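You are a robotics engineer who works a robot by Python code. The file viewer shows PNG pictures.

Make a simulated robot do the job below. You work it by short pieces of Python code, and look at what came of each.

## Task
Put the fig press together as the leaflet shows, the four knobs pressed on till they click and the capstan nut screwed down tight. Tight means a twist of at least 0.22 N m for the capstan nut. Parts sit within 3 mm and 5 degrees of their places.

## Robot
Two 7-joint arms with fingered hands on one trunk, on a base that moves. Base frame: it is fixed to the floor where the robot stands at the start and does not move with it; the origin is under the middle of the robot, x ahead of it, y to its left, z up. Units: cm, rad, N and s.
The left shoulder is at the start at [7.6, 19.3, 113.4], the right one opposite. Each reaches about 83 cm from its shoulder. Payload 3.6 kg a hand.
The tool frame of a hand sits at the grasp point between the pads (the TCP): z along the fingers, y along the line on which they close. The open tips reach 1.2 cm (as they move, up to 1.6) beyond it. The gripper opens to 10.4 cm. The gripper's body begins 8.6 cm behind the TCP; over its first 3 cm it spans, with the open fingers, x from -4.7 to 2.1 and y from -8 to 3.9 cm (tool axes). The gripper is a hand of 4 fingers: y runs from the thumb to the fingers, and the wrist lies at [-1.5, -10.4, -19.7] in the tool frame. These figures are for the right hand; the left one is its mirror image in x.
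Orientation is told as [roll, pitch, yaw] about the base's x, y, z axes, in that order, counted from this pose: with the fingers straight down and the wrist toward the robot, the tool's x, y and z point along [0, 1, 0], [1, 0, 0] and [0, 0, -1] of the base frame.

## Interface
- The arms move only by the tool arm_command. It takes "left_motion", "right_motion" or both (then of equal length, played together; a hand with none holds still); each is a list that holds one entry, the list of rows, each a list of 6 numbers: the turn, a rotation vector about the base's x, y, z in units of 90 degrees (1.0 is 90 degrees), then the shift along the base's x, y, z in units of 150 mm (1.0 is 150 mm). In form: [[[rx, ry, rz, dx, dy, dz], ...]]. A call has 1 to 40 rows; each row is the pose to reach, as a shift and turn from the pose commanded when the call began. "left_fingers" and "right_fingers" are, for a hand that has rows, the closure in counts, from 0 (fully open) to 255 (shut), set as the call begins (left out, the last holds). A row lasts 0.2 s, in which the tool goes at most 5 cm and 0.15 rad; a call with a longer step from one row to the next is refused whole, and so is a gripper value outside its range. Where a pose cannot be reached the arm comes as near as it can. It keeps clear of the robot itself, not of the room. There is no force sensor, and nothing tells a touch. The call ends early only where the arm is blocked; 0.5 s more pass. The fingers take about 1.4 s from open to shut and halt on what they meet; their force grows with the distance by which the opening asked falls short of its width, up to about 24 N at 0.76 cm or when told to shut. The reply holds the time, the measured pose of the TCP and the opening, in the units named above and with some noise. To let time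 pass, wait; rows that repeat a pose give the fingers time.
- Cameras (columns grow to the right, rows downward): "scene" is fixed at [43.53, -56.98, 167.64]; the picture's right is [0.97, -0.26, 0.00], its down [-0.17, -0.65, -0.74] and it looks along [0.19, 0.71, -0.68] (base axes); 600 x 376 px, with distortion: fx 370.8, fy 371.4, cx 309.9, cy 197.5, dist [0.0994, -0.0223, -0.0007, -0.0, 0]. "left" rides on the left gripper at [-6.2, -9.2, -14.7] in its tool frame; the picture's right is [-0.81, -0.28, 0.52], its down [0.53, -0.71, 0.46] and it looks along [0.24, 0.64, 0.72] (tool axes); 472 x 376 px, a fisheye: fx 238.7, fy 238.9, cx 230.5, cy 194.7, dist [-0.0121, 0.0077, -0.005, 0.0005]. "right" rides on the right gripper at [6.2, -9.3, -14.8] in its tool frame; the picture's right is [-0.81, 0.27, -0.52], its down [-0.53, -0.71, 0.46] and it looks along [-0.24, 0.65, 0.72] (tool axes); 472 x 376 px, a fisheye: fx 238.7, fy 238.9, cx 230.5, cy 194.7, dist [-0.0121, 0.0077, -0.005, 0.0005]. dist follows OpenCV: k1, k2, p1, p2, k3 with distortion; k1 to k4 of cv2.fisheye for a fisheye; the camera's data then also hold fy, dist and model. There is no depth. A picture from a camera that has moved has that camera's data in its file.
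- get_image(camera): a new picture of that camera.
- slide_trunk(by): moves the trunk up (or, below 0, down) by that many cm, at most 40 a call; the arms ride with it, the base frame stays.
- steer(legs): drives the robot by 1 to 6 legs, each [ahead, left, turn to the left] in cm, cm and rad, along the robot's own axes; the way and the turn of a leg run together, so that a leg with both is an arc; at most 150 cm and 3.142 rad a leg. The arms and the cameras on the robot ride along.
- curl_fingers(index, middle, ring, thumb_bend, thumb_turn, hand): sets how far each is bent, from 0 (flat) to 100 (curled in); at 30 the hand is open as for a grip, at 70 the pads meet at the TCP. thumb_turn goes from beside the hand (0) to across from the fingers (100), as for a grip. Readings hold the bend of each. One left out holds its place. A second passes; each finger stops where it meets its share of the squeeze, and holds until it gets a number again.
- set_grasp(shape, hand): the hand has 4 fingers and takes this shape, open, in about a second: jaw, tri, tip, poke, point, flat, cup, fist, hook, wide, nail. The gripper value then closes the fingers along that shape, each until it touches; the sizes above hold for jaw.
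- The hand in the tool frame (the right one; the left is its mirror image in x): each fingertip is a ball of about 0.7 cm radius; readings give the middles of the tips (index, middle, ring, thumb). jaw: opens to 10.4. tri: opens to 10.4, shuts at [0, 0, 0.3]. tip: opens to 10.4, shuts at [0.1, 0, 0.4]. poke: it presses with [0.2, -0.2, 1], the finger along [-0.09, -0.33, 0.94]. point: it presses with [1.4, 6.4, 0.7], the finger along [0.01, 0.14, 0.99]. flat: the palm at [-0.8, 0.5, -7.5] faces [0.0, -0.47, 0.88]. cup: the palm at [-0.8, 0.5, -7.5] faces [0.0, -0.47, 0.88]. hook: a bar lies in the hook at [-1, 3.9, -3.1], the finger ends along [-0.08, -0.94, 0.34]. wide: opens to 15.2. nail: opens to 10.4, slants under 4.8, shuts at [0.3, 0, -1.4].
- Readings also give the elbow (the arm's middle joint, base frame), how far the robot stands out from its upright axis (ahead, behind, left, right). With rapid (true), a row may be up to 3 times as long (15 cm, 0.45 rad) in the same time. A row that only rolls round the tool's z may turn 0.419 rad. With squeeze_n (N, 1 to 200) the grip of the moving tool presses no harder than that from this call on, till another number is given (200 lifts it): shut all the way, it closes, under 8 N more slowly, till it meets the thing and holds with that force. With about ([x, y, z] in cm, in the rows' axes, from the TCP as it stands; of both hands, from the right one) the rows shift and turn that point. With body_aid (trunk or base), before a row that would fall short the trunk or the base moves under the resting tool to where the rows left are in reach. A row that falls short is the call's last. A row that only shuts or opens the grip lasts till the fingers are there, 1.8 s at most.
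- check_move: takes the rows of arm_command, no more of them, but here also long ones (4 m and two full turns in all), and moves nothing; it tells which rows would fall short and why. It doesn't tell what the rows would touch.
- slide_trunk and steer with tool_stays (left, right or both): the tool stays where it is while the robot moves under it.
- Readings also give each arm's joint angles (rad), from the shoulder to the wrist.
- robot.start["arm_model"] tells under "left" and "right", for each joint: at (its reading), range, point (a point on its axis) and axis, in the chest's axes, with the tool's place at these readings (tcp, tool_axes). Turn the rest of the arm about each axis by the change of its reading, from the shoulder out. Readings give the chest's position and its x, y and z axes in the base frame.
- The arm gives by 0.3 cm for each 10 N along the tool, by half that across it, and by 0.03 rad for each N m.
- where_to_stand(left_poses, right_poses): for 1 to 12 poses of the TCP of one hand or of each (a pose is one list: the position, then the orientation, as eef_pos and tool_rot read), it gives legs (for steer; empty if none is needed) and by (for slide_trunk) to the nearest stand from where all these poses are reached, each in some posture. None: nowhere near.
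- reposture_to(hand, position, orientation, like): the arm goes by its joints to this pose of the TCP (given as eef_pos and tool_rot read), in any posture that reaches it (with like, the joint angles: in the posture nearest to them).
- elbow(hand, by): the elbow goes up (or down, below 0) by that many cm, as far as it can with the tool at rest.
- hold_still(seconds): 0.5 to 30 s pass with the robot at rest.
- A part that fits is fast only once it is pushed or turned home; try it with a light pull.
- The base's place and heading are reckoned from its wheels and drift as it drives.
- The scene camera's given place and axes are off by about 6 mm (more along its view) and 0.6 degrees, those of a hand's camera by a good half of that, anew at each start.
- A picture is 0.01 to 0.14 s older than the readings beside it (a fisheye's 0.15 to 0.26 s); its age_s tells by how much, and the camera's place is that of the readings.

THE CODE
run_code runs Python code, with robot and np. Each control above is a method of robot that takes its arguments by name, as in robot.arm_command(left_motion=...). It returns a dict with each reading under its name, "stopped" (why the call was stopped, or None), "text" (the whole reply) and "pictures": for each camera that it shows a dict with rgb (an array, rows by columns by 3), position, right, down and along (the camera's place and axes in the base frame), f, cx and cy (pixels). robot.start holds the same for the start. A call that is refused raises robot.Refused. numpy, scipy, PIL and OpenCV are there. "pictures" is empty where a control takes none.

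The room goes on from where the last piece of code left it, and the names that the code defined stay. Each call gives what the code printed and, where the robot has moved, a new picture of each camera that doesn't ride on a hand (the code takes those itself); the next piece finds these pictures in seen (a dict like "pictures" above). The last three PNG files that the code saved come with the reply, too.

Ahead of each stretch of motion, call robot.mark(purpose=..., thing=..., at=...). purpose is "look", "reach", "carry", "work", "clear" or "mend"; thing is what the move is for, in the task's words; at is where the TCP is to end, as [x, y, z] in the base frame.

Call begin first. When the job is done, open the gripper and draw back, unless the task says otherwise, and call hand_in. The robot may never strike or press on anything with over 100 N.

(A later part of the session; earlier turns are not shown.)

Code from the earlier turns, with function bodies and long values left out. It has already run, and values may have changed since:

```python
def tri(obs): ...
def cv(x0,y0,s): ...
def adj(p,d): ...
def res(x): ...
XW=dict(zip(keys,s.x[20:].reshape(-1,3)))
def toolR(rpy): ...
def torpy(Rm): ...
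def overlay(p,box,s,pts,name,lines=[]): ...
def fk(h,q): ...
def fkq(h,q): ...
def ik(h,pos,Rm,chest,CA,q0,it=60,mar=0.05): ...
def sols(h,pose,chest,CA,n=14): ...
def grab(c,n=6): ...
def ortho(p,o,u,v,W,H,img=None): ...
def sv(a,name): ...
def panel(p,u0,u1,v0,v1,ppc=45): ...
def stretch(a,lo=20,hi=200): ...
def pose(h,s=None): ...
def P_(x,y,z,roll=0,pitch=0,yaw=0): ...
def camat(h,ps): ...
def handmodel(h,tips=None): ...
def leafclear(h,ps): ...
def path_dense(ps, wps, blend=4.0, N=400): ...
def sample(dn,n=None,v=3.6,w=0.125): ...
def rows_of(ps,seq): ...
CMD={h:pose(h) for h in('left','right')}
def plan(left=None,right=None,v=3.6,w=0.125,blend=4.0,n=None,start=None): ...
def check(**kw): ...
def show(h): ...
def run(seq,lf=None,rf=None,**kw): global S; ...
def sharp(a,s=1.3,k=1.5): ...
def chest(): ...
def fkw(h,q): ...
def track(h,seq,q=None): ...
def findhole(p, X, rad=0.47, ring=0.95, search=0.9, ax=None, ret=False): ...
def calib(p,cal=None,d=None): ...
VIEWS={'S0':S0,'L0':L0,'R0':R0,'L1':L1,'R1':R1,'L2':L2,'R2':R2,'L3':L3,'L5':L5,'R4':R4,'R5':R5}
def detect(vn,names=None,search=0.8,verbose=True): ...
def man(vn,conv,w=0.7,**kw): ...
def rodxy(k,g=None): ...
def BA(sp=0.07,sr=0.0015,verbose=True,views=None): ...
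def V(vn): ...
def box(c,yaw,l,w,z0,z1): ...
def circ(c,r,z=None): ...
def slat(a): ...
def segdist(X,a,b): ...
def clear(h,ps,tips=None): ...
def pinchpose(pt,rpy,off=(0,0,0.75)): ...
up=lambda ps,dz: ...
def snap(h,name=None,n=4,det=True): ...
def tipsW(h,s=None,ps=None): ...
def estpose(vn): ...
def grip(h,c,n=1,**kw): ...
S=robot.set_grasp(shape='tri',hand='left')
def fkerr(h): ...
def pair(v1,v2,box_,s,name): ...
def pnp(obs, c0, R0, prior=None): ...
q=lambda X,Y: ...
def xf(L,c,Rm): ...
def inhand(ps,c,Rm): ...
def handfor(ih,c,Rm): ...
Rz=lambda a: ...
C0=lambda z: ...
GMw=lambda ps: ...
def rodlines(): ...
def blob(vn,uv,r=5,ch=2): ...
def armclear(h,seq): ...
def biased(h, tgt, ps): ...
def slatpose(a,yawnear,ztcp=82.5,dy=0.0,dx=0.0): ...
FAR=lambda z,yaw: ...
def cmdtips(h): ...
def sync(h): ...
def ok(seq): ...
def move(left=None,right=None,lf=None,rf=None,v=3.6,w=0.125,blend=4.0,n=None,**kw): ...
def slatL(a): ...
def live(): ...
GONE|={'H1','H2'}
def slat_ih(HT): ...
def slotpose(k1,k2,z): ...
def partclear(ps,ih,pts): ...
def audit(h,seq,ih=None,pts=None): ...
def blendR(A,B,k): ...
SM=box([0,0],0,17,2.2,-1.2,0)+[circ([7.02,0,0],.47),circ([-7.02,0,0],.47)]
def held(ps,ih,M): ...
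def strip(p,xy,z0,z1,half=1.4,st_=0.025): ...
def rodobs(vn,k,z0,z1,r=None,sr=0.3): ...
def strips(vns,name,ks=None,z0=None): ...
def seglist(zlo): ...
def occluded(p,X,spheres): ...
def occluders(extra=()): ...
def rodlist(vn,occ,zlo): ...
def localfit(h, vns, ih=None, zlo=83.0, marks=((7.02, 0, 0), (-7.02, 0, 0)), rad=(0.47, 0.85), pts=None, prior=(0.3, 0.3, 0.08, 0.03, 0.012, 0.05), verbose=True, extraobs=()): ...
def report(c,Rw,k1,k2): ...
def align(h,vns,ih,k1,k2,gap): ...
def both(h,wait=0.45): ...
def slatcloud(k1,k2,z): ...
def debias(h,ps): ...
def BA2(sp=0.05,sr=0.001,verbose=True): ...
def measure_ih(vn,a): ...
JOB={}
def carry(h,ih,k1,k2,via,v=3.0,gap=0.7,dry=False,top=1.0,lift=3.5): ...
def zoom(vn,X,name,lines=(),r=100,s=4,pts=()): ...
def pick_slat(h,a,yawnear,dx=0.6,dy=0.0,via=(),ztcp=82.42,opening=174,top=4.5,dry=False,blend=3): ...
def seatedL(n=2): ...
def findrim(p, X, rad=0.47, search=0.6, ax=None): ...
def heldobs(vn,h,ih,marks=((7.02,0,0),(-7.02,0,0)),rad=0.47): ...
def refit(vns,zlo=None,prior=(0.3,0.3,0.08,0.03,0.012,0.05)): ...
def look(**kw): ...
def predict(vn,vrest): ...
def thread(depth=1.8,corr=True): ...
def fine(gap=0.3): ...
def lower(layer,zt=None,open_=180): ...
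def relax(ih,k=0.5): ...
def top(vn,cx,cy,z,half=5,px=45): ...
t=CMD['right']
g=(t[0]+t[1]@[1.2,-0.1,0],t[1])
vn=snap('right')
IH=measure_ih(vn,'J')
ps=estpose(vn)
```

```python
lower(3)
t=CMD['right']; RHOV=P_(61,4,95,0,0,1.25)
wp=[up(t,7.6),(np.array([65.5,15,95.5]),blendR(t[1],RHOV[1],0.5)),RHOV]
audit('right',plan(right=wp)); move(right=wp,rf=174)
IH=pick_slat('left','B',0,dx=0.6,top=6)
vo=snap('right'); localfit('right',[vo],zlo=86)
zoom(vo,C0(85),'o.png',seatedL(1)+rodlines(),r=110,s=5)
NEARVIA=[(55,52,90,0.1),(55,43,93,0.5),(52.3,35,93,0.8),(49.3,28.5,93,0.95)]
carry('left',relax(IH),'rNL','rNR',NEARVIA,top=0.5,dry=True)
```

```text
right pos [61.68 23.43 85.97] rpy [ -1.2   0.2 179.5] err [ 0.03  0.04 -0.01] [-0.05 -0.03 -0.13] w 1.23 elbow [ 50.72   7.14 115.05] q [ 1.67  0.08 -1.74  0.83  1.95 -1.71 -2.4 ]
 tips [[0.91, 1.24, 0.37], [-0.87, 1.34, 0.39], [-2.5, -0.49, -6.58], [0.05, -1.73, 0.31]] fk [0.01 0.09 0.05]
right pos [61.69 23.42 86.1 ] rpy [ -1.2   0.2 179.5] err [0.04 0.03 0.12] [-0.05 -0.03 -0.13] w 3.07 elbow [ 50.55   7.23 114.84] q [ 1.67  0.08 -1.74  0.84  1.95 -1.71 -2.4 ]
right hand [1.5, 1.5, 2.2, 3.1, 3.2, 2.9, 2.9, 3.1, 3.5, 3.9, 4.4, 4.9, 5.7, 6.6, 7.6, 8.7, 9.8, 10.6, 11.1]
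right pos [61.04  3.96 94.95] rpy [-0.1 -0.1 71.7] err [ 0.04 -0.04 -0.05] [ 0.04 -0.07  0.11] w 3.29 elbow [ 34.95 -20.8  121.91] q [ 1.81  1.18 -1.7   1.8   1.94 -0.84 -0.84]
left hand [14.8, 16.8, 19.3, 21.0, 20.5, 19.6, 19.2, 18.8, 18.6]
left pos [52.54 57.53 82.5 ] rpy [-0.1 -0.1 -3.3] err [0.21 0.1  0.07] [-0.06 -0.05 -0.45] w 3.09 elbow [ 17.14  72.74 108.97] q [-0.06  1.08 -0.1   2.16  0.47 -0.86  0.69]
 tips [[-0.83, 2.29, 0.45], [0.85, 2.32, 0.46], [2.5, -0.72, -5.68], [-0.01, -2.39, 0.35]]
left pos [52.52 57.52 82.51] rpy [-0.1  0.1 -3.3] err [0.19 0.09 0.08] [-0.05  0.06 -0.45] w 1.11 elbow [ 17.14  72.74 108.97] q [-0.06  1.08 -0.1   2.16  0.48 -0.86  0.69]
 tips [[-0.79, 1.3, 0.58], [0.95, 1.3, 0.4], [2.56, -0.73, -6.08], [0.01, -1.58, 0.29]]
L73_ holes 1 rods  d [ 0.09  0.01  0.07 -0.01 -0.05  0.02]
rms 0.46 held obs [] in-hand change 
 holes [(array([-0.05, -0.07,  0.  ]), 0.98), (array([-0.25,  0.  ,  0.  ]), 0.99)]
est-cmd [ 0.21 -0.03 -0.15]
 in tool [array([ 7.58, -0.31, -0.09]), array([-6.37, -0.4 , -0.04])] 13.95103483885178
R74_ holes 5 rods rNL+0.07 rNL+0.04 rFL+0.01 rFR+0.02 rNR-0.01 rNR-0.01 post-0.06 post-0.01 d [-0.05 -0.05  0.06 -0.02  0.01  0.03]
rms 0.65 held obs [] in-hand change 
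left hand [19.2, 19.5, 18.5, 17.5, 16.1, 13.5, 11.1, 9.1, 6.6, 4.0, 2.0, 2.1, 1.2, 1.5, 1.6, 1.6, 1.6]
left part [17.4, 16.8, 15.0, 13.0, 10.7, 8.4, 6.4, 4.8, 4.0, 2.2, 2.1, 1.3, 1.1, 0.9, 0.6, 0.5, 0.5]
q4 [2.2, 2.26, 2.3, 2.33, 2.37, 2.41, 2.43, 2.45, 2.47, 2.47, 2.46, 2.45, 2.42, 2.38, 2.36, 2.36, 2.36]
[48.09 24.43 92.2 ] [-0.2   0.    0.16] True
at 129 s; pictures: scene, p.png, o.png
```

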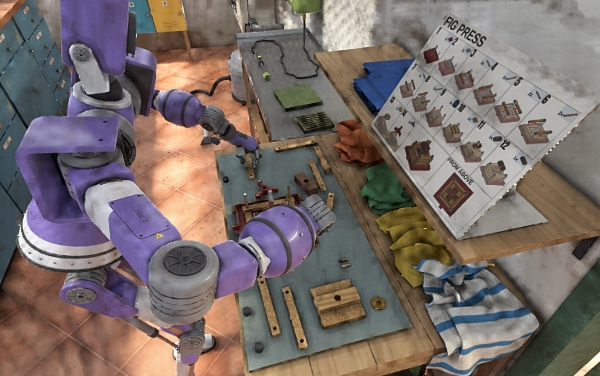

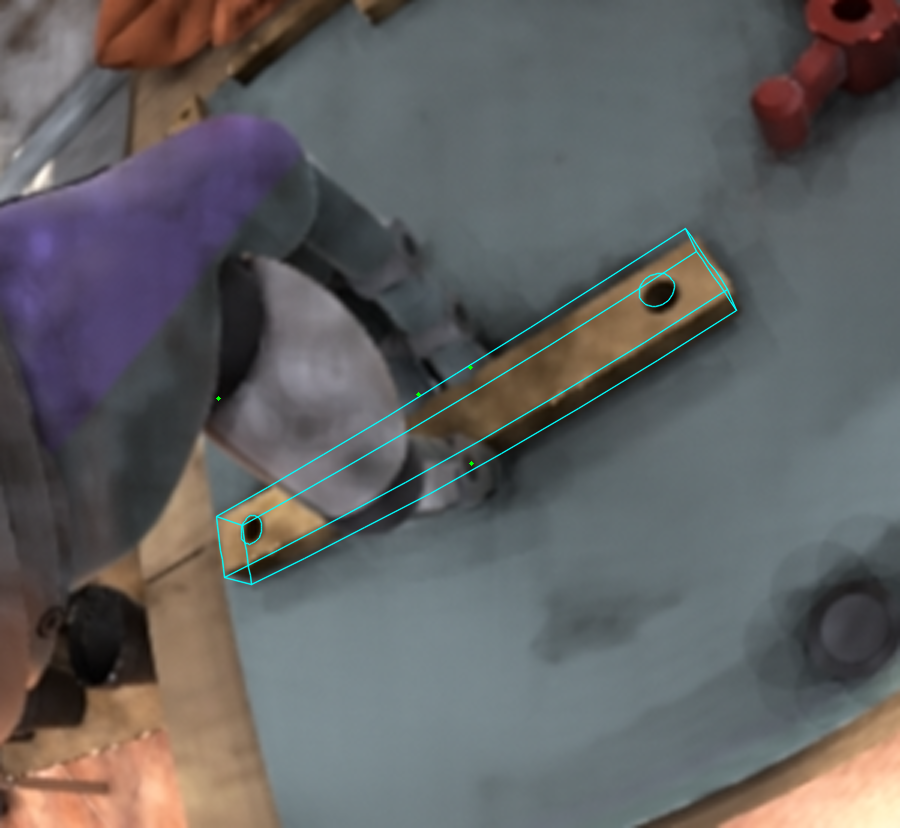

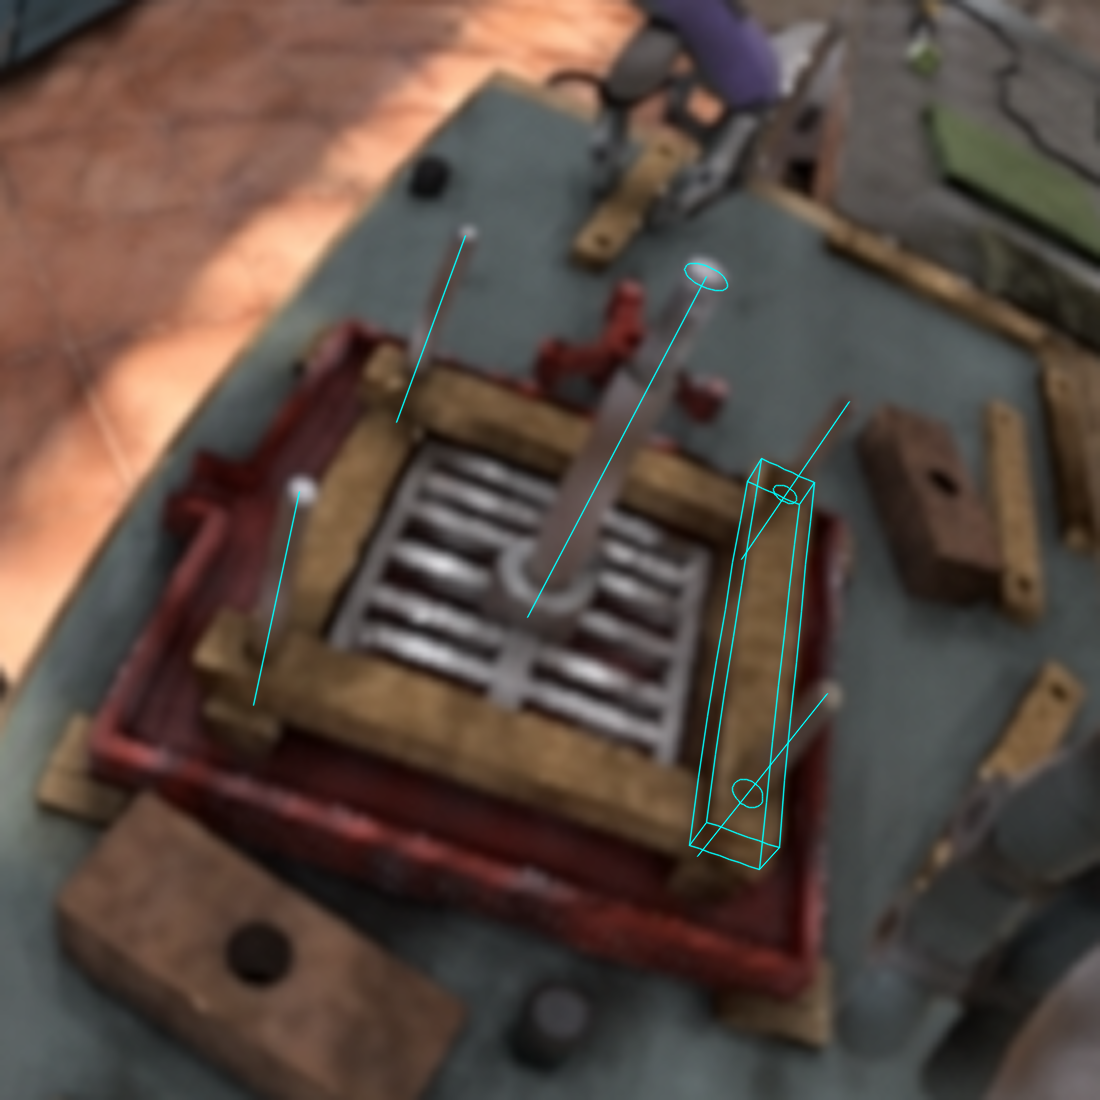

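```python
def measure_ih(vn,a):
    p=V(vn); ps=estpose(vn); hs=[findhole(p,XW[a+k],ring=0.8,search=1.0) for k in '12']
    HT=sorted([ps[1].T@(x[3]-ps[0]) for x in hs],key=lambda t:-t[0]); print(' in tool',HT,np.linalg.norm(HT[0]-HT[1]))
    o=ps[1].T@(p['position']-ps[0]); zm=(HT[0][2]+HT[1][2])/2; zt=0.4*zm+0.6*0.12
    HT=[o+(x-o)*(zt-o[2])/(zm-o[2]) for x in HT]
    return slat_ih(HT)
IH=measure_ih(JOB['vq'],'B')
carry('left',relax(IH),'rNL','rNR',NEARVIA,top=0.5)
```

```text
in tool [array([ 7.58, -0.31, -0.09]), array([-6.37, -0.4 , -0.04])] 13.951034838851779
left hand [19.2, 19.5, 18.5, 17.5, 16.0, 13.5, 11.1, 9.0, 6.6, 3.9, 1.9, 2.2, 1.2, 1.5, 1.7, 1.7, 1.7]
left part [17.5, 16.9, 15.0, 13.0, 10.8, 8.5, 6.5, 4.9, 4.0, 2.2, 2.0, 1.3, 1.0, 0.9, 0.6, 0.5, 0.5]
q4 [2.2, 2.26, 2.3, 2.34, 2.37, 2.41, 2.43, 2.45, 2.47, 2.47, 2.46, 2.45, 2.42, 2.38, 2.36, 2.36, 2.36]
[48.02 24.38 92.31] [-0.2   0.    0.16] True
left pos [48.02 24.4  92.5 ] rpy [-0.4  0.3  0.2] err [0.   0.02 0.19] [-0.2   0.29  0.07] w 1.11 elbow [28.99 46.37 93.64] q [ 0.57  0.1  -0.97  2.36 -0.33 -2.    0.8 ]
  rim -7.02 [300.98 200.27] 6.0 (array([300.65, 198.21]), 0.8694212436676025)
L75_ holes 5 rods rNL-0.10 rFR-0.04 rFR-0.06 d [ 0.05 -0.08 -0.01 -0.05  0.02 -0.44]
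R76_ holes 5 rods rFL-0.01 rFL+0.01 rFR+0.04 rFR+0.07 rNR+0.02 post-0.11 post-0.04 post-0.02 d [-0.06 -0.03  0.02 -0.03 -0.03 -0.03]
rms 1.10 held obs [('L75_', -7.02), ('L75_', 7.02), ('L75_', -7.02), ('R76_', -7.02)] in-hand change [-0.02 -0.    0.02 -0.03 -0.94 -0.76]
 hole bottom - rod tip rNL [ 0.33 -0.24  0.84]
 hole bottom - rod tip rNR [ 0.04 -0.27  0.69]
 slat rpy [ 0.46 -0.63 88.77]
 tips [[-0.95, 1.15, 0.41], [0.95, 1.3, 0.4], [2.51, -0.47, -6.43], [0.01, -1.58, 0.29]]
at 133 s; pictures: scene, st.png, p.png
```

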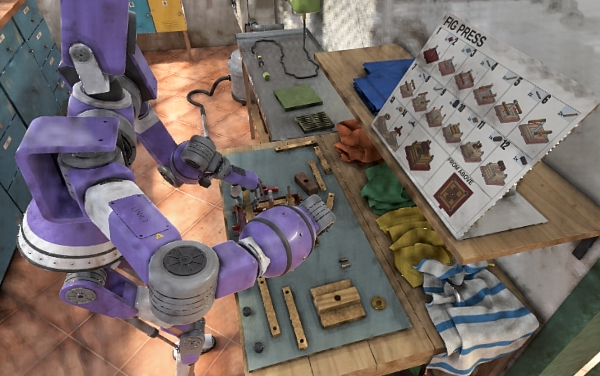

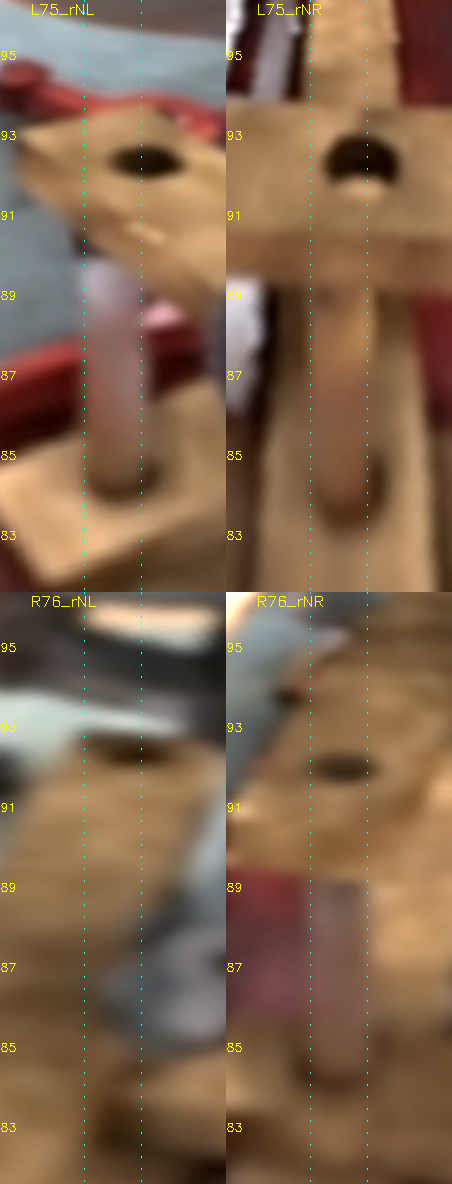

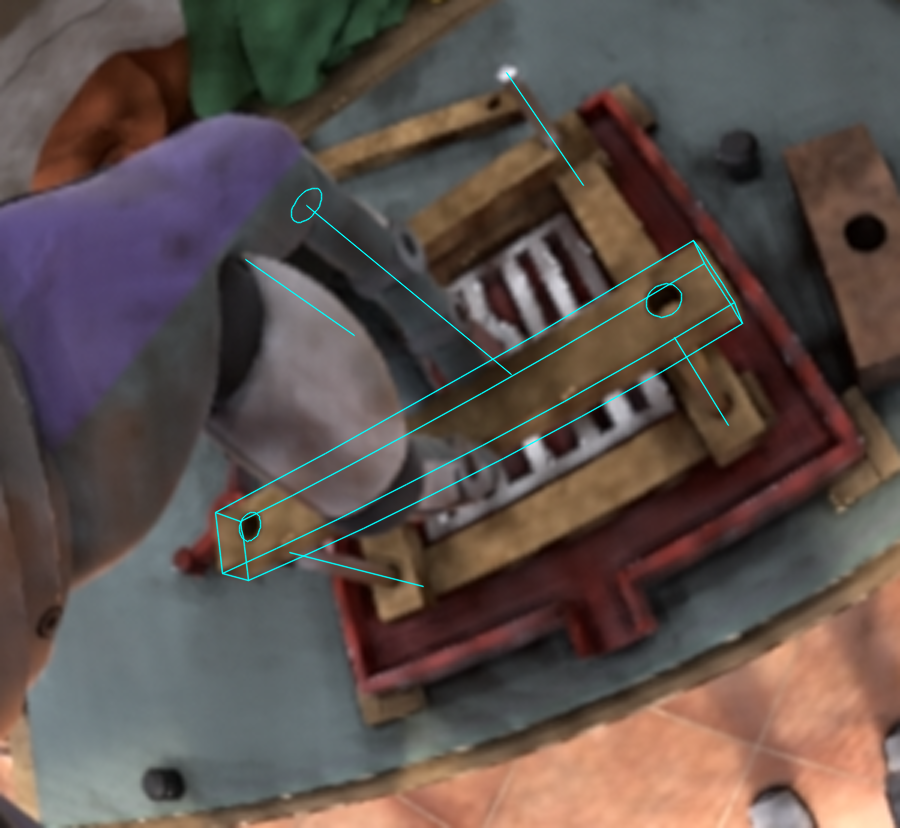

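```python
fine()
```

```text
corr [-0.18  0.27 -0.45]
left pos [47.97 24.48 92.01] rpy [-1.1  0.1  1.3] err [ 0.13 -0.17  0.15] [-0.26  0.55 -0.04] w 1.11 elbow [27.84 46.45 93.44] q [ 0.55  0.12 -0.97  2.36 -0.34 -1.98  0.83]
L77_ holes 5 rods rFR-0.01 rFR-0.01 d [-0.05 -0.05  0.03 -0.   -0.    0.07]
R78_ holes 5 rods rFL-0.05 rFR+0.08 rFR+0.04 rNR+0.06 post-0.04 post-0.06 post+0.00 d [-0.07 -0.02  0.04 -0.03  0.02 -0.05]
rms 0.59 held obs [('L77_', 7.02), ('L77_', -7.02), ('R78_', 7.02), ('R78_', -7.02)] in-hand change [-0.01 -0.04  0.02 -0.    0.02  0.28]
 hole bottom - rod tip rNL [-0.03  0.09  0.23]
 hole bottom - rod tip rNR [0.09 0.06 0.25]
 slat rpy [ 0.11  0.06 90.45]
 tips [[-0.95, 1.15, 0.41], [0.95, 1.3, 0.4], [2.51, -0.47, -6.43], [0.01, -1.58, 0.29]]
at 134 s; pictures: scene, st.png, p.png
```

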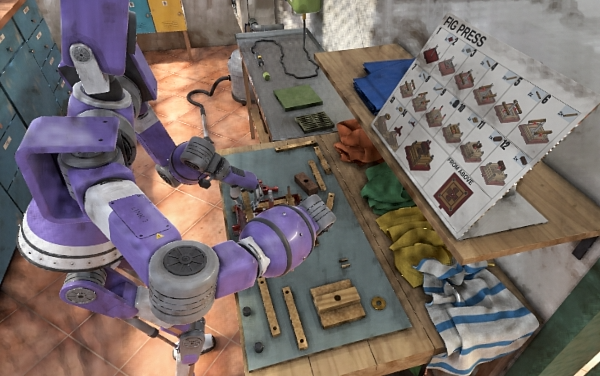

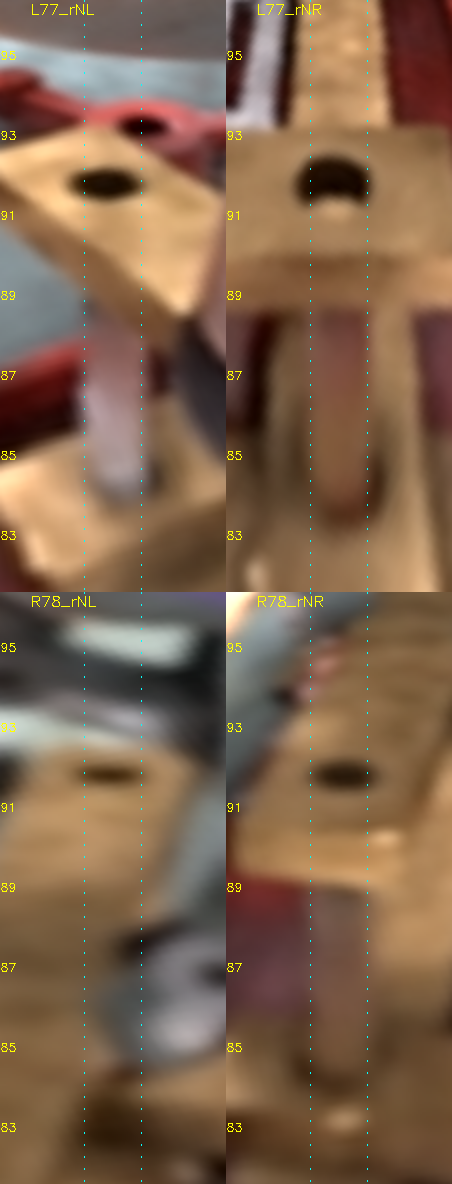

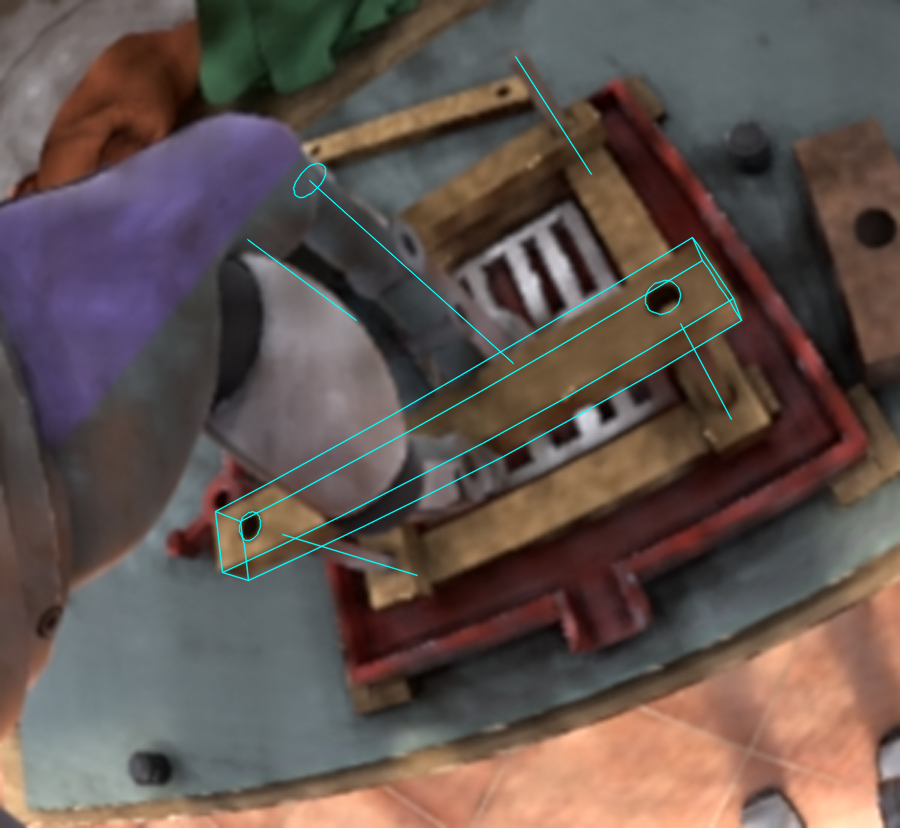

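```python
thread()
```

```text
corr [-0.03 -0.08 -0.12]
left pos [47.98 24.6  90.09] rpy [-1.2 -0.5  0.7] err [0.18 0.02 0.15] [-0.42  0.03 -0.19] w 1.11 elbow [26.92 48.   93.49] q [ 0.52  0.15 -0.98  2.33 -0.35 -1.89  0.85]
 tips [[-0.95, 1.15, 0.41], [0.73, 1.28, 0.45], [2.53, -0.38, -6.47], [0.01, -1.58, 0.29]] fk [0.18 0.08 0.11]
at 135 s; pictures: scene, p.png, o.png
```

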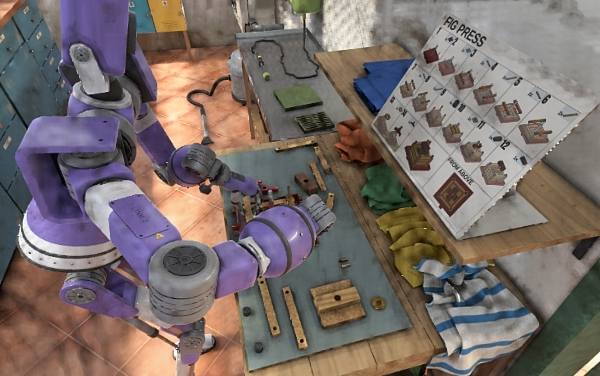

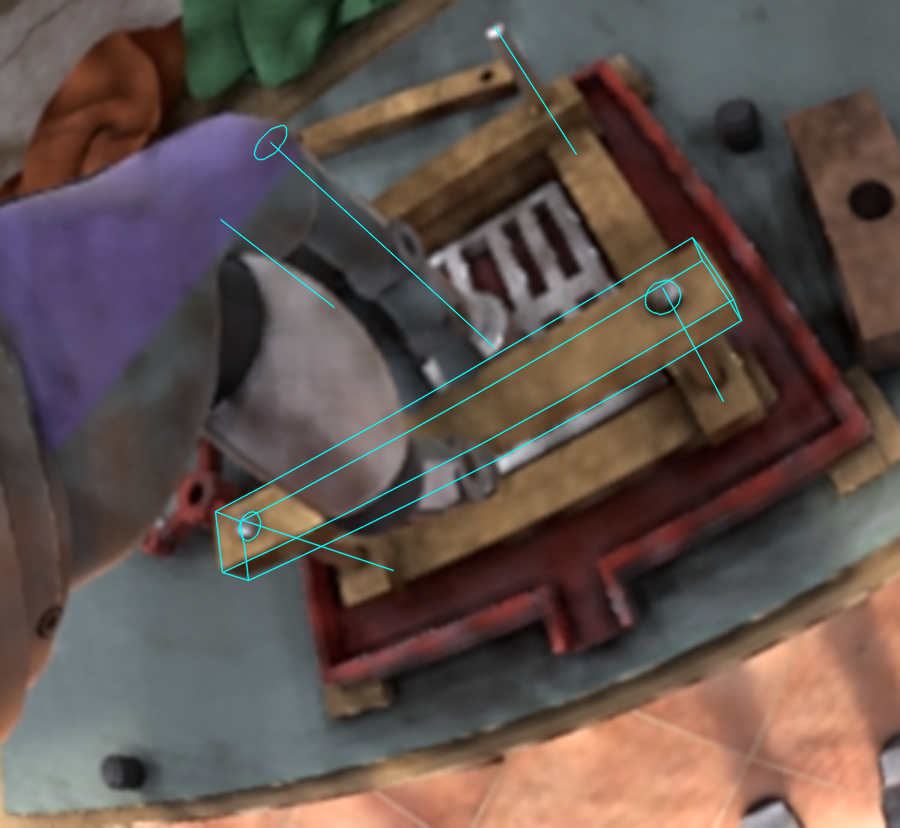

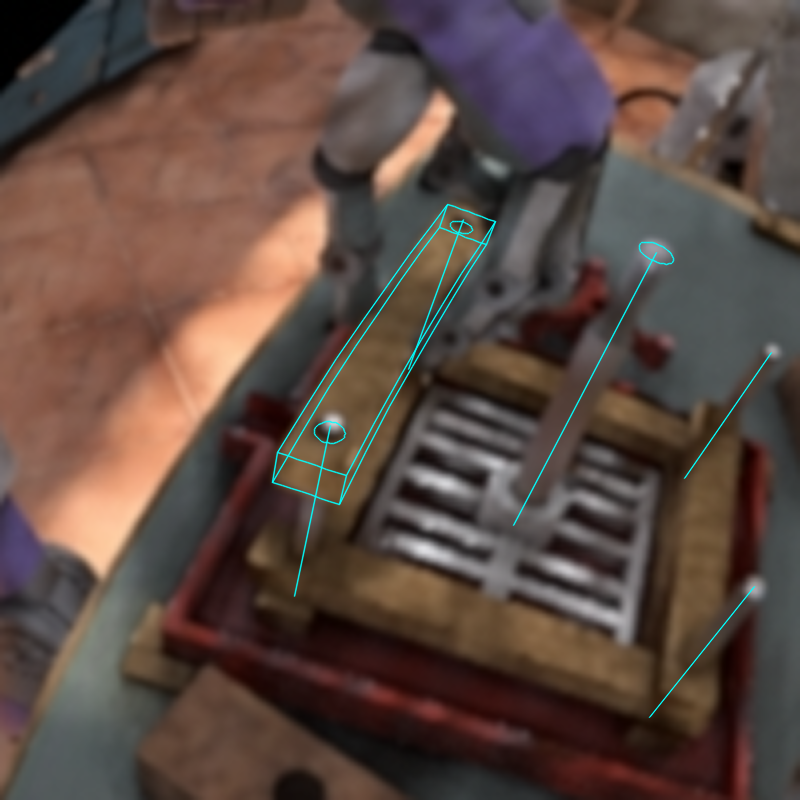

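```python
import inspect
lower(3)
vns=both('left',0)
overlay(V(vns[0]),(0,0,472,376),2,[],'p.png',rodlines())
print({k:np.round(v,2).tolist() for k,v in XW.items()})
```

```text
left pos [47.82 24.55 85.95] rpy [-1.3 -0.7  0.8] err [ 0.02 -0.03  0.15] [-0.53 -0.14 -0.08] w 1.12 elbow [25.46 49.63 93.28] q [ 0.46  0.21 -1.    2.25 -0.36 -1.75  0.93]
 tips [[-0.89, 1.32, 0.4], [0.73, 1.28, 0.45], [2.53, -0.38, -6.47], [0.01, -1.58, 0.29]] fk [0.08 0.01 0.01]
left pos [47.72 24.55 85.85] rpy [-1.3 -0.5  0.6] err [-0.08 -0.03  0.05] [-0.48  0.09 -0.25] w 3.0 elbow [25.46 49.63 93.28] q [ 0.46  0.21 -1.    2.25 -0.36 -1.75  0.93]
{'A1': [47.06, 59.97, 82.35], 'A2': [47.28, 45.97, 82.34], 'B1': [52.72, 65.05, 82.35], 'B2': [52.03, 51.06, 82.34], 'C1': [57.01, 65.62, 82.34], 'C2': [56.99, 51.62, 82.34], 'D1': [65.3, 65.23, 82.33], 'E2': [79.93, 46.94, 82.33], 'F1': [75.38, 52.72, 82.33], 'F2': [75.27, 38.72, 82.34], 'G1': [76.59, 32.42, 82.34], 'G2': [70.63, 19.76, 82.33], 'H1': [62.57, 10.99, 82.35], 'H2': [76.57, 10.94, 82.34], 'I1': [61.93, 6.65, 82.35], 'I2': [75.94, 6.94, 82.34], 'J1': [62.69, 2.32, 82.34], 'J2': [76.68, 1.83, 82.33], 'K1': [47.58, 3.82, 82.34], 'K2': [48.32, -10.17, 82.34], 'L1': [53.47, -1.01, 82.34], 'L2': [53.95, -15.01, 82.33], 'blk1': [69.94, 40.79, 83.93], 'blk2': [50.41, 9.85, 83.95], 'plate': [65.45, -7.21, 84.26], 'nut': [55.03, 41.59, 83.32], 'washer': [76.16, -9.91, 81.48], 'grate': [67.1, 53.24, 83.33], 'rNL': [47.74, 32.07, 90.35], 'rFL': [61.75, 32.06, 90.35], 'rFR': [61.74, 18.05, 90.35], 'rNR': [47.73, 18.06, 90.35], 'post': [54.75, 25.04, 95.81], 'bNL': [47.74, 32.06, 82.21], 'bFL': [61.75, 32.06, 82.23], 'bFR': [61.74, 18.05, 82.19], 'bNR': [47.73, 18.06, 82.22], 'bpost': [54.74, 25.06, 82.08], 'kn1': [42.62, 51.41, 81.95], 'kn2': [58.15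, 11.4, 82.39], 'kn3': [42.4, -3.54, 81.93], 'tNL': [44.22, 35.55, 82.89], 'tNR': [44.21, 14.54, 83.19], 'tFR': [65.26, 14.34, 82.88], 'tFL': [65.49, 35.54, 82.7], 'gr1': [62.36, 59.72, 81.5], 'gr2': [73.31, 58.21, 81.97], 'gr3': [72.18, 47.2, 81.88], 'gr4': [61.15, 48.13, 81.75], 'D2': [79.27, 66.2, 82.34], 'E1': [79.93, 60.94, 82.34], 'kn4': [43.86, -13.57, 81.86], 'grate_old': [67.07, 53.23, 83.08], 'gr1_old': [62.36, 59.72, 81.23], 'gr2_old': [73.27, 58.12, 81.71], 'gr3_old': [72.13, 47.16, 81.59], 'gr4_old': [61.1, 48.14, 81.48]}
at 138 s; pictures: scene, p.png
```

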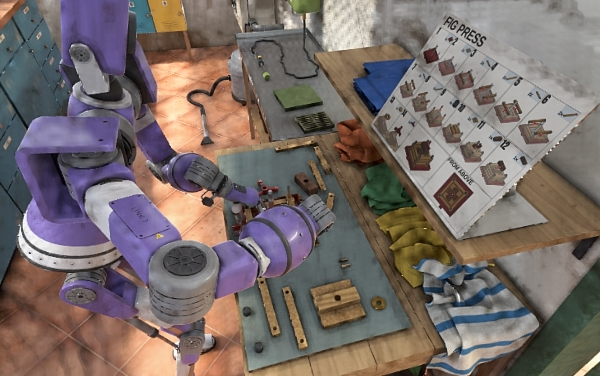

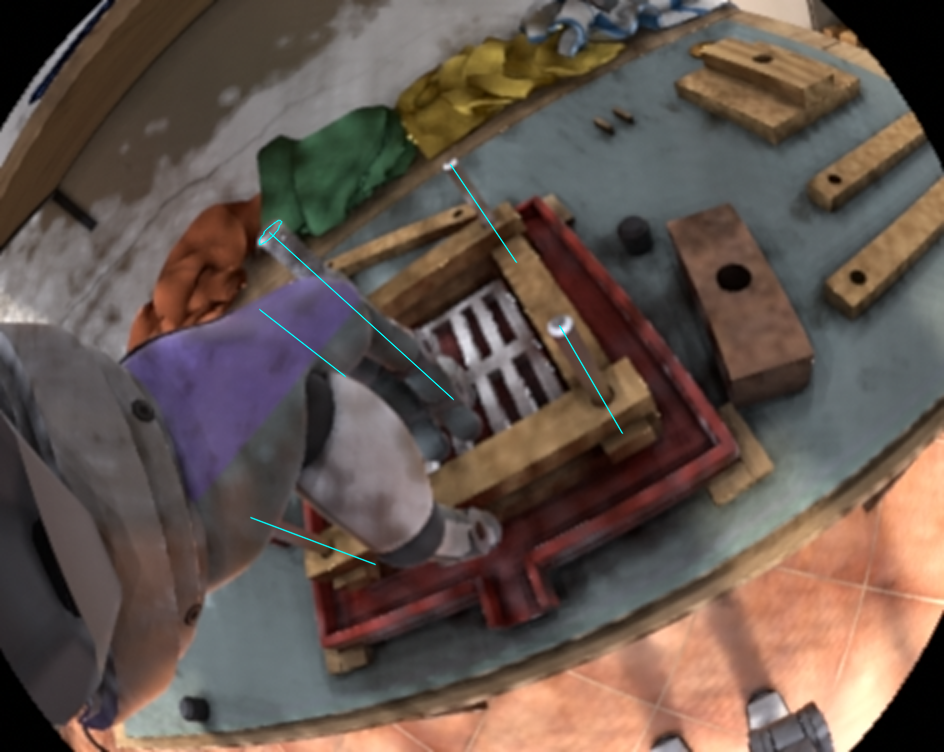

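```python
print(list(VIEWS.keys()))
t=CMD['left']
via=[up(t,7),P_(49.5,29,92.8),P_(52.3,35,92.6),P_(58,42,91.5)]
print(pick_slat('left','F',0,via=via,dry=True))
```

```text
['S0', 'L0', 'R0', 'L1', 'R1', 'L2', 'R2', 'L3', 'L5', 'R4', 'R5', 'L11_', 'L12_', 'R13_', 'L14_', 'L15_', 'L16_', 'L17_', 'R18_', 'L19_', 'L20_', 'L21_', 'R22_', 'L23_', 'R24_', 'L25_', 'R26_', 'L27_', 'R28_', 'L29_', 'L30_', 'R31_', 'L32_', 'R33_', 'R34_', 'L35_', 'R36_', 'L37_', 'R38_', 'L39_', 'R40_', 'L41_', 'R42_', 'L43_', 'L44_', 'R45_', 'L46_', 'R47_', 'L48_', 'R49_', 'L50_', 'R51_', 'L52_', 'R53_', 'L54_', 'R55_', 'L56_', 'R57_', 'L58_', 'R59_', 'R60_', 'L61_', 'R62_', 'L63_', 'R64_', 'L65_', 'R66_', 'L67_', 'R68_', 'R69_', 'L70_', 'R71_', 'L72_', 'L73_', 'R74_', 'L75_', 'R76_', 'L77_', 'R78_', 'L79_', 'R80_', 'L81_', 'R82_']
left hand [1.4, 1.4, 0.8, 2.0, 1.4, 4.1, 6.1, 7.3, 8.5, 9.9, 10.9, 11.2, 11.0, 9.8, 8.9, 8.3, 7.9]
True
at 138 s; pictures: scene
```

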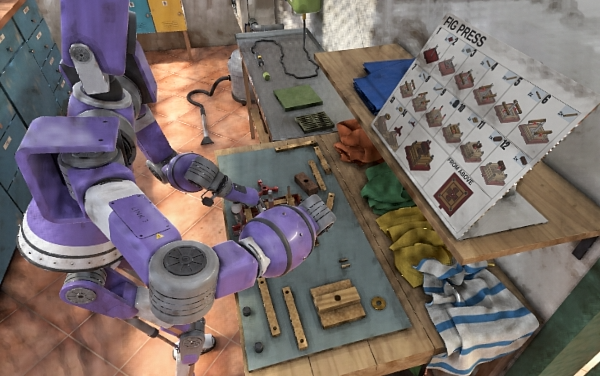

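```python
a=[top(v,73,46,82.3,half=14,px=20) for v in ['L11_','L1']]
b=[top(v,73,46,83.9,half=14,px=20) for v in ['L11_','L1']]
sv(np.vstack([np.hstack(a),np.hstack(b)]),'o.png')
for v in ['L11_','L1']: print(V(v)['position'])
```

```text
[ 57.52  56.68 102.33]
[ 25.6   40.3  142.01]
at 138 s; pictures: o.png
```

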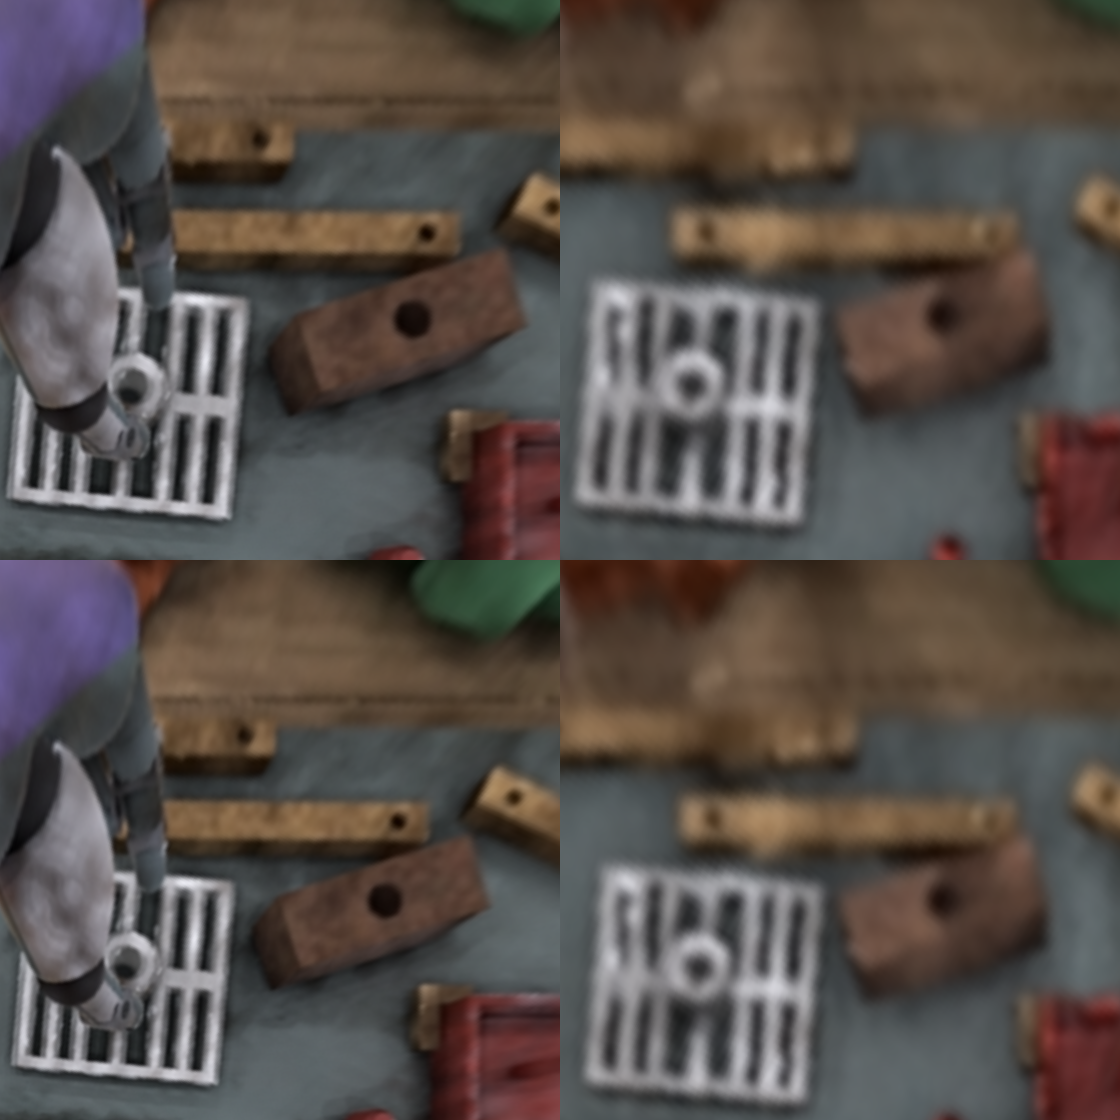

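```python
ZLO=86.0
IH=pick_slat('left','F',0,via=via,dy=-0.1)
carry('left',relax(IH),'rFL','rNL',via=[(70,43,92.5,.3),(60,37.5,93.7,.85)],dry=True)
```

```text
left hand [1.4, 1.4, 0.8, 2.1, 1.4, 4.1, 6.0, 7.3, 8.5, 9.9, 10.8, 11.2, 11.0, 9.8, 8.9, 8.2, 7.8]
left pos [75.18 45.11 82.55] rpy [-0.2  0.1 -0.5] err [-0.03  0.02  0.12] [-0.23  0.06 -0.04] w 3.18 elbow [37.32 54.86 98.97] q [ 0.87  0.35 -0.41  1.43  0.28 -1.16  0.35]
 tips [[-0.91, 2.41, 0.4], [0.93, 2.31, 0.28], [2.48, -0.74, -5.62], [0.02, -2.47, 0.39]]
left pos [75.13 44.97 82.45] rpy [-0.2  0.2 -0.5] err [-0.08 -0.12  0.02] [-0.23  0.17 -0.04] w 1.18 elbow [37.32 54.86 98.97] q [ 0.87  0.35 -0.41  1.43  0.28 -1.16  0.35]
 tips [[-0.82, 1.43, 0.35], [0.96, 1.38, 0.4], [2.5, -0.69, -6.3], [0.06, -1.61, 0.24]]
L83_ holes 2 rods  d [-0.05 -0.05 -0.03 -0.01  0.02 -0.  ]
rms 0.27 held obs [] in-hand change 
 holes [(array([-0.19,  0.12,  0.  ]), 0.97), (array([-0.1 ,  0.04,  0.  ]), 0.96)]
est-cmd [ 0.08 -0.12  0.01]
 in tool [array([ 7.87, -0.21,  0.05]), array([-6.21, -0.05,  0.14])] 14.081144915602884
left hand [8.9, 10.8, 12.2, 13.8, 13.1, 11.7, 10.3, 8.8, 7.4, 6.2, 5.1, 4.4, 4.1, 3.4, 3.7, 2.3, 1.8, 1.8, 1.8]
left part [13.0, 12.1, 10.1, 8.3, 6.6, 5.3, 4.2, 3.0, 2.9, 3.8, 4.5, 4.9, 4.8, 3.6, 1.6, 1.4, 0.6, 0.5, 0.5]
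q4 [1.47, 1.55, 1.62, 1.69, 1.74, 1.78, 1.8, 1.82, 1.84, 1.86, 1.87, 1.88, 1.89, 1.94, 1.99, 2.03, 2.02, 2.02, 2.02]
[53.88 31.96 92.38] [ -0.4   -0.   -90.36] True
at 143 s; pictures: scene, p.png
```

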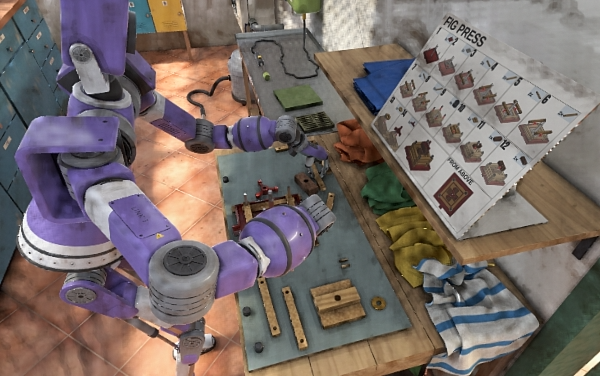

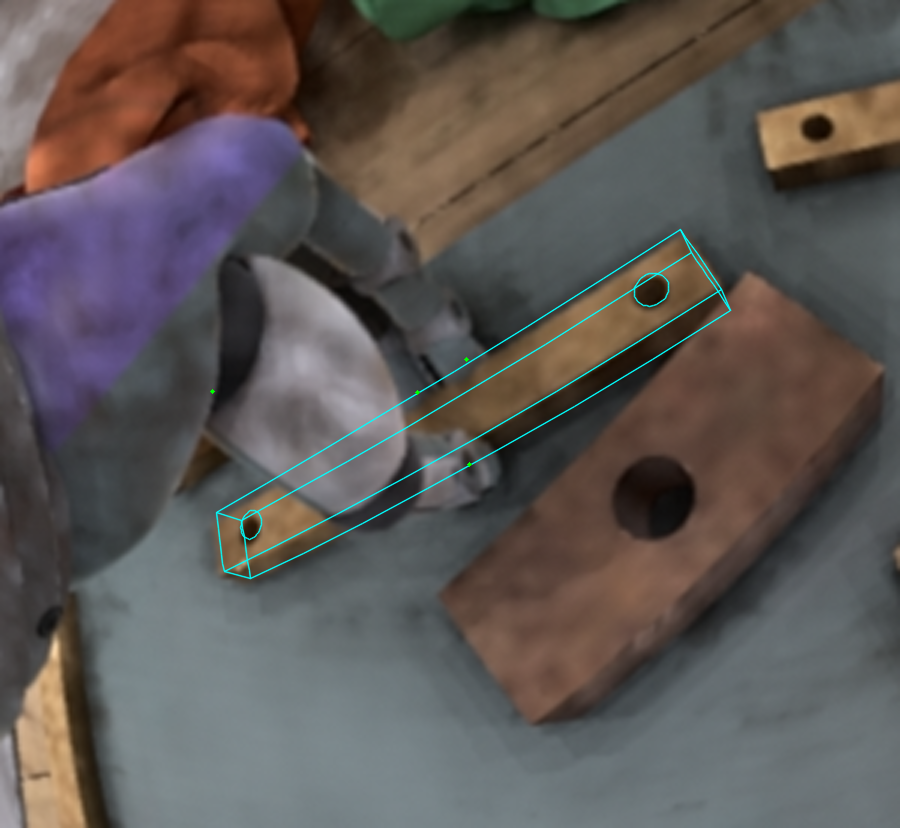

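```python
carry('left',relax(IH),'rFL','rNL',via=[(70,43,92.5,.3),(60,37.5,93.7,.85)])
```

```text
left hand [8.9, 10.8, 12.2, 13.8, 13.1, 11.7, 10.3, 8.8, 7.4, 6.2, 5.1, 4.4, 4.1, 3.4, 3.7, 2.3, 1.8, 1.8, 1.8]
left part [13.0, 12.1, 10.1, 8.3, 6.6, 5.3, 4.2, 3.0, 2.9, 3.8, 4.5, 4.9, 4.8, 3.6, 1.6, 1.4, 0.6, 0.5, 0.5]
q4 [1.47, 1.55, 1.62, 1.69, 1.74, 1.78, 1.8, 1.82, 1.84, 1.86, 1.87, 1.88, 1.89, 1.94, 1.99, 2.03, 2.02, 2.02, 2.02]
[53.88 31.96 92.38] [ -0.4   -0.   -90.36] True
left pos [53.86 31.82 92.49] rpy [ -0.6   0.  -90.4] err [-0.02 -0.14  0.11] [0.   0.23 0.01] w 1.16 elbow [ 36.03  60.13 100.52] q [ 0.86  0.55 -0.58  2.02  1.24 -1.55 -0.65]
  rim -7.02 [297.2  198.68] 4.7 (array([295.37, 197.41]), 0.7800718545913696)
L84_ holes 4 rods rNR-0.10 d [-0.21  0.01  0.03  0.05 -0.   -0.08]
R85_ holes 5 rods rFR+0.08 rNR-0.03 post+0.02 post+0.00 d [-0.05 -0.02  0.05 -0.03  0.01 -0.03]
rms 1.04 held obs [('L84_', -7.02), ('L84_', 7.02), ('L84_', -7.02)] in-hand change [ 0.02  0.04  0.03  0.   -0.27  0.09]
 hole bottom - rod tip rFL [-0.16 -0.11  0.67]
 hole bottom - rod tip rNL [-0.19 -0.1   0.69]
 slat rpy [ 0.02  0.08 -0.09]
 tips [[-0.82, 1.43, 0.35], [0.96, 1.38, 0.4], [2.57, -0.39, -6.53], [0.06, -1.61, 0.24]]
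at 147 s; pictures: scene, st.png, p.png
```

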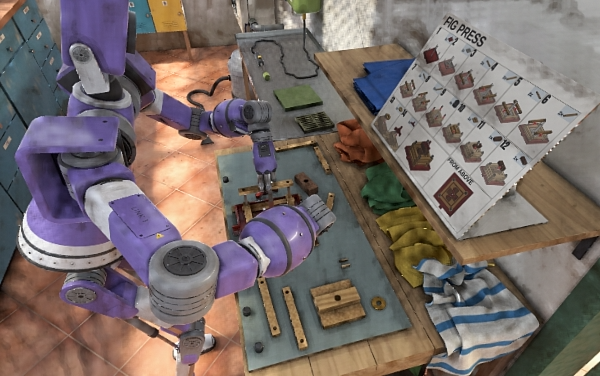

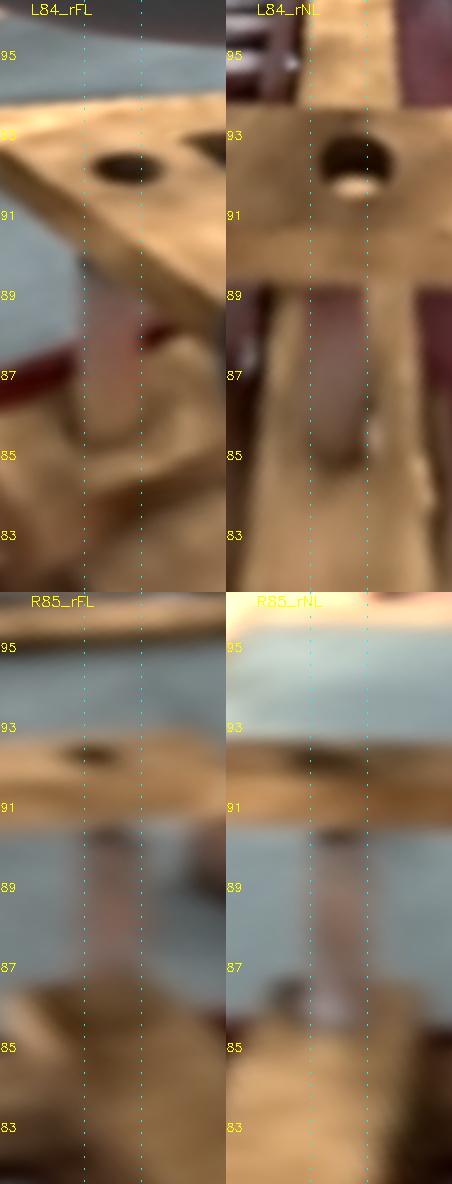

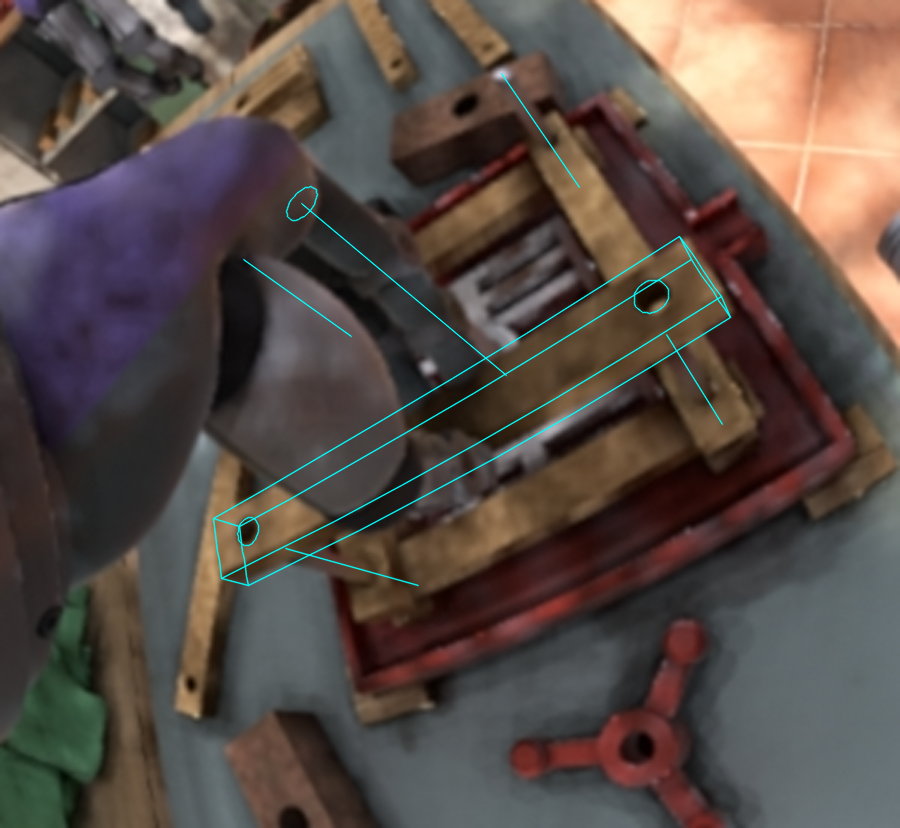

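```python
fine()
```

```text
corr [ 0.17  0.11 -0.38]
left pos [54.11 31.95 92.08] rpy [ -0.6   0.  -90.4] err [ 0.06 -0.12  0.08] [ 0.02  0.31 -0.06] w 1.16 elbow [ 35.96  60.39 100.76] q [ 0.86  0.55 -0.58  2.    1.24 -1.55 -0.67]
  rim -7.02 [297.31 198.66] 4.2 (array([295.55, 197.15]), 0.8121629953384399)
L86_ holes 4 rods  d [-0.06 -0.01  0.03 -0.02  0.04 -0.11]
R87_ holes 5 rods rFR+0.06 rNR-0.07 post-0.04 post+0.02 d [-0.05 -0.03  0.04 -0.03 -0.   -0.03]
rms 1.05 held obs [('L86_', -7.02), ('L86_', 7.02), ('L86_', -7.02), ('R87_', -7.02)] in-hand change [ 0.01  0.02  0.02  0.    0.2  -0.01]
 hole bottom - rod tip rFL [0.08 0.03 0.28]
 hole bottom - rod tip rNL [0.04 0.04 0.36]
 slat rpy [ 0.07  0.35 -0.1 ]
 tips [[-0.82, 1.43, 0.35], [0.96, 1.38, 0.4], [2.57, -0.39, -6.53], [0.06, -1.61, 0.24]]
at 148 s; pictures: scene, st.png, p.png
```

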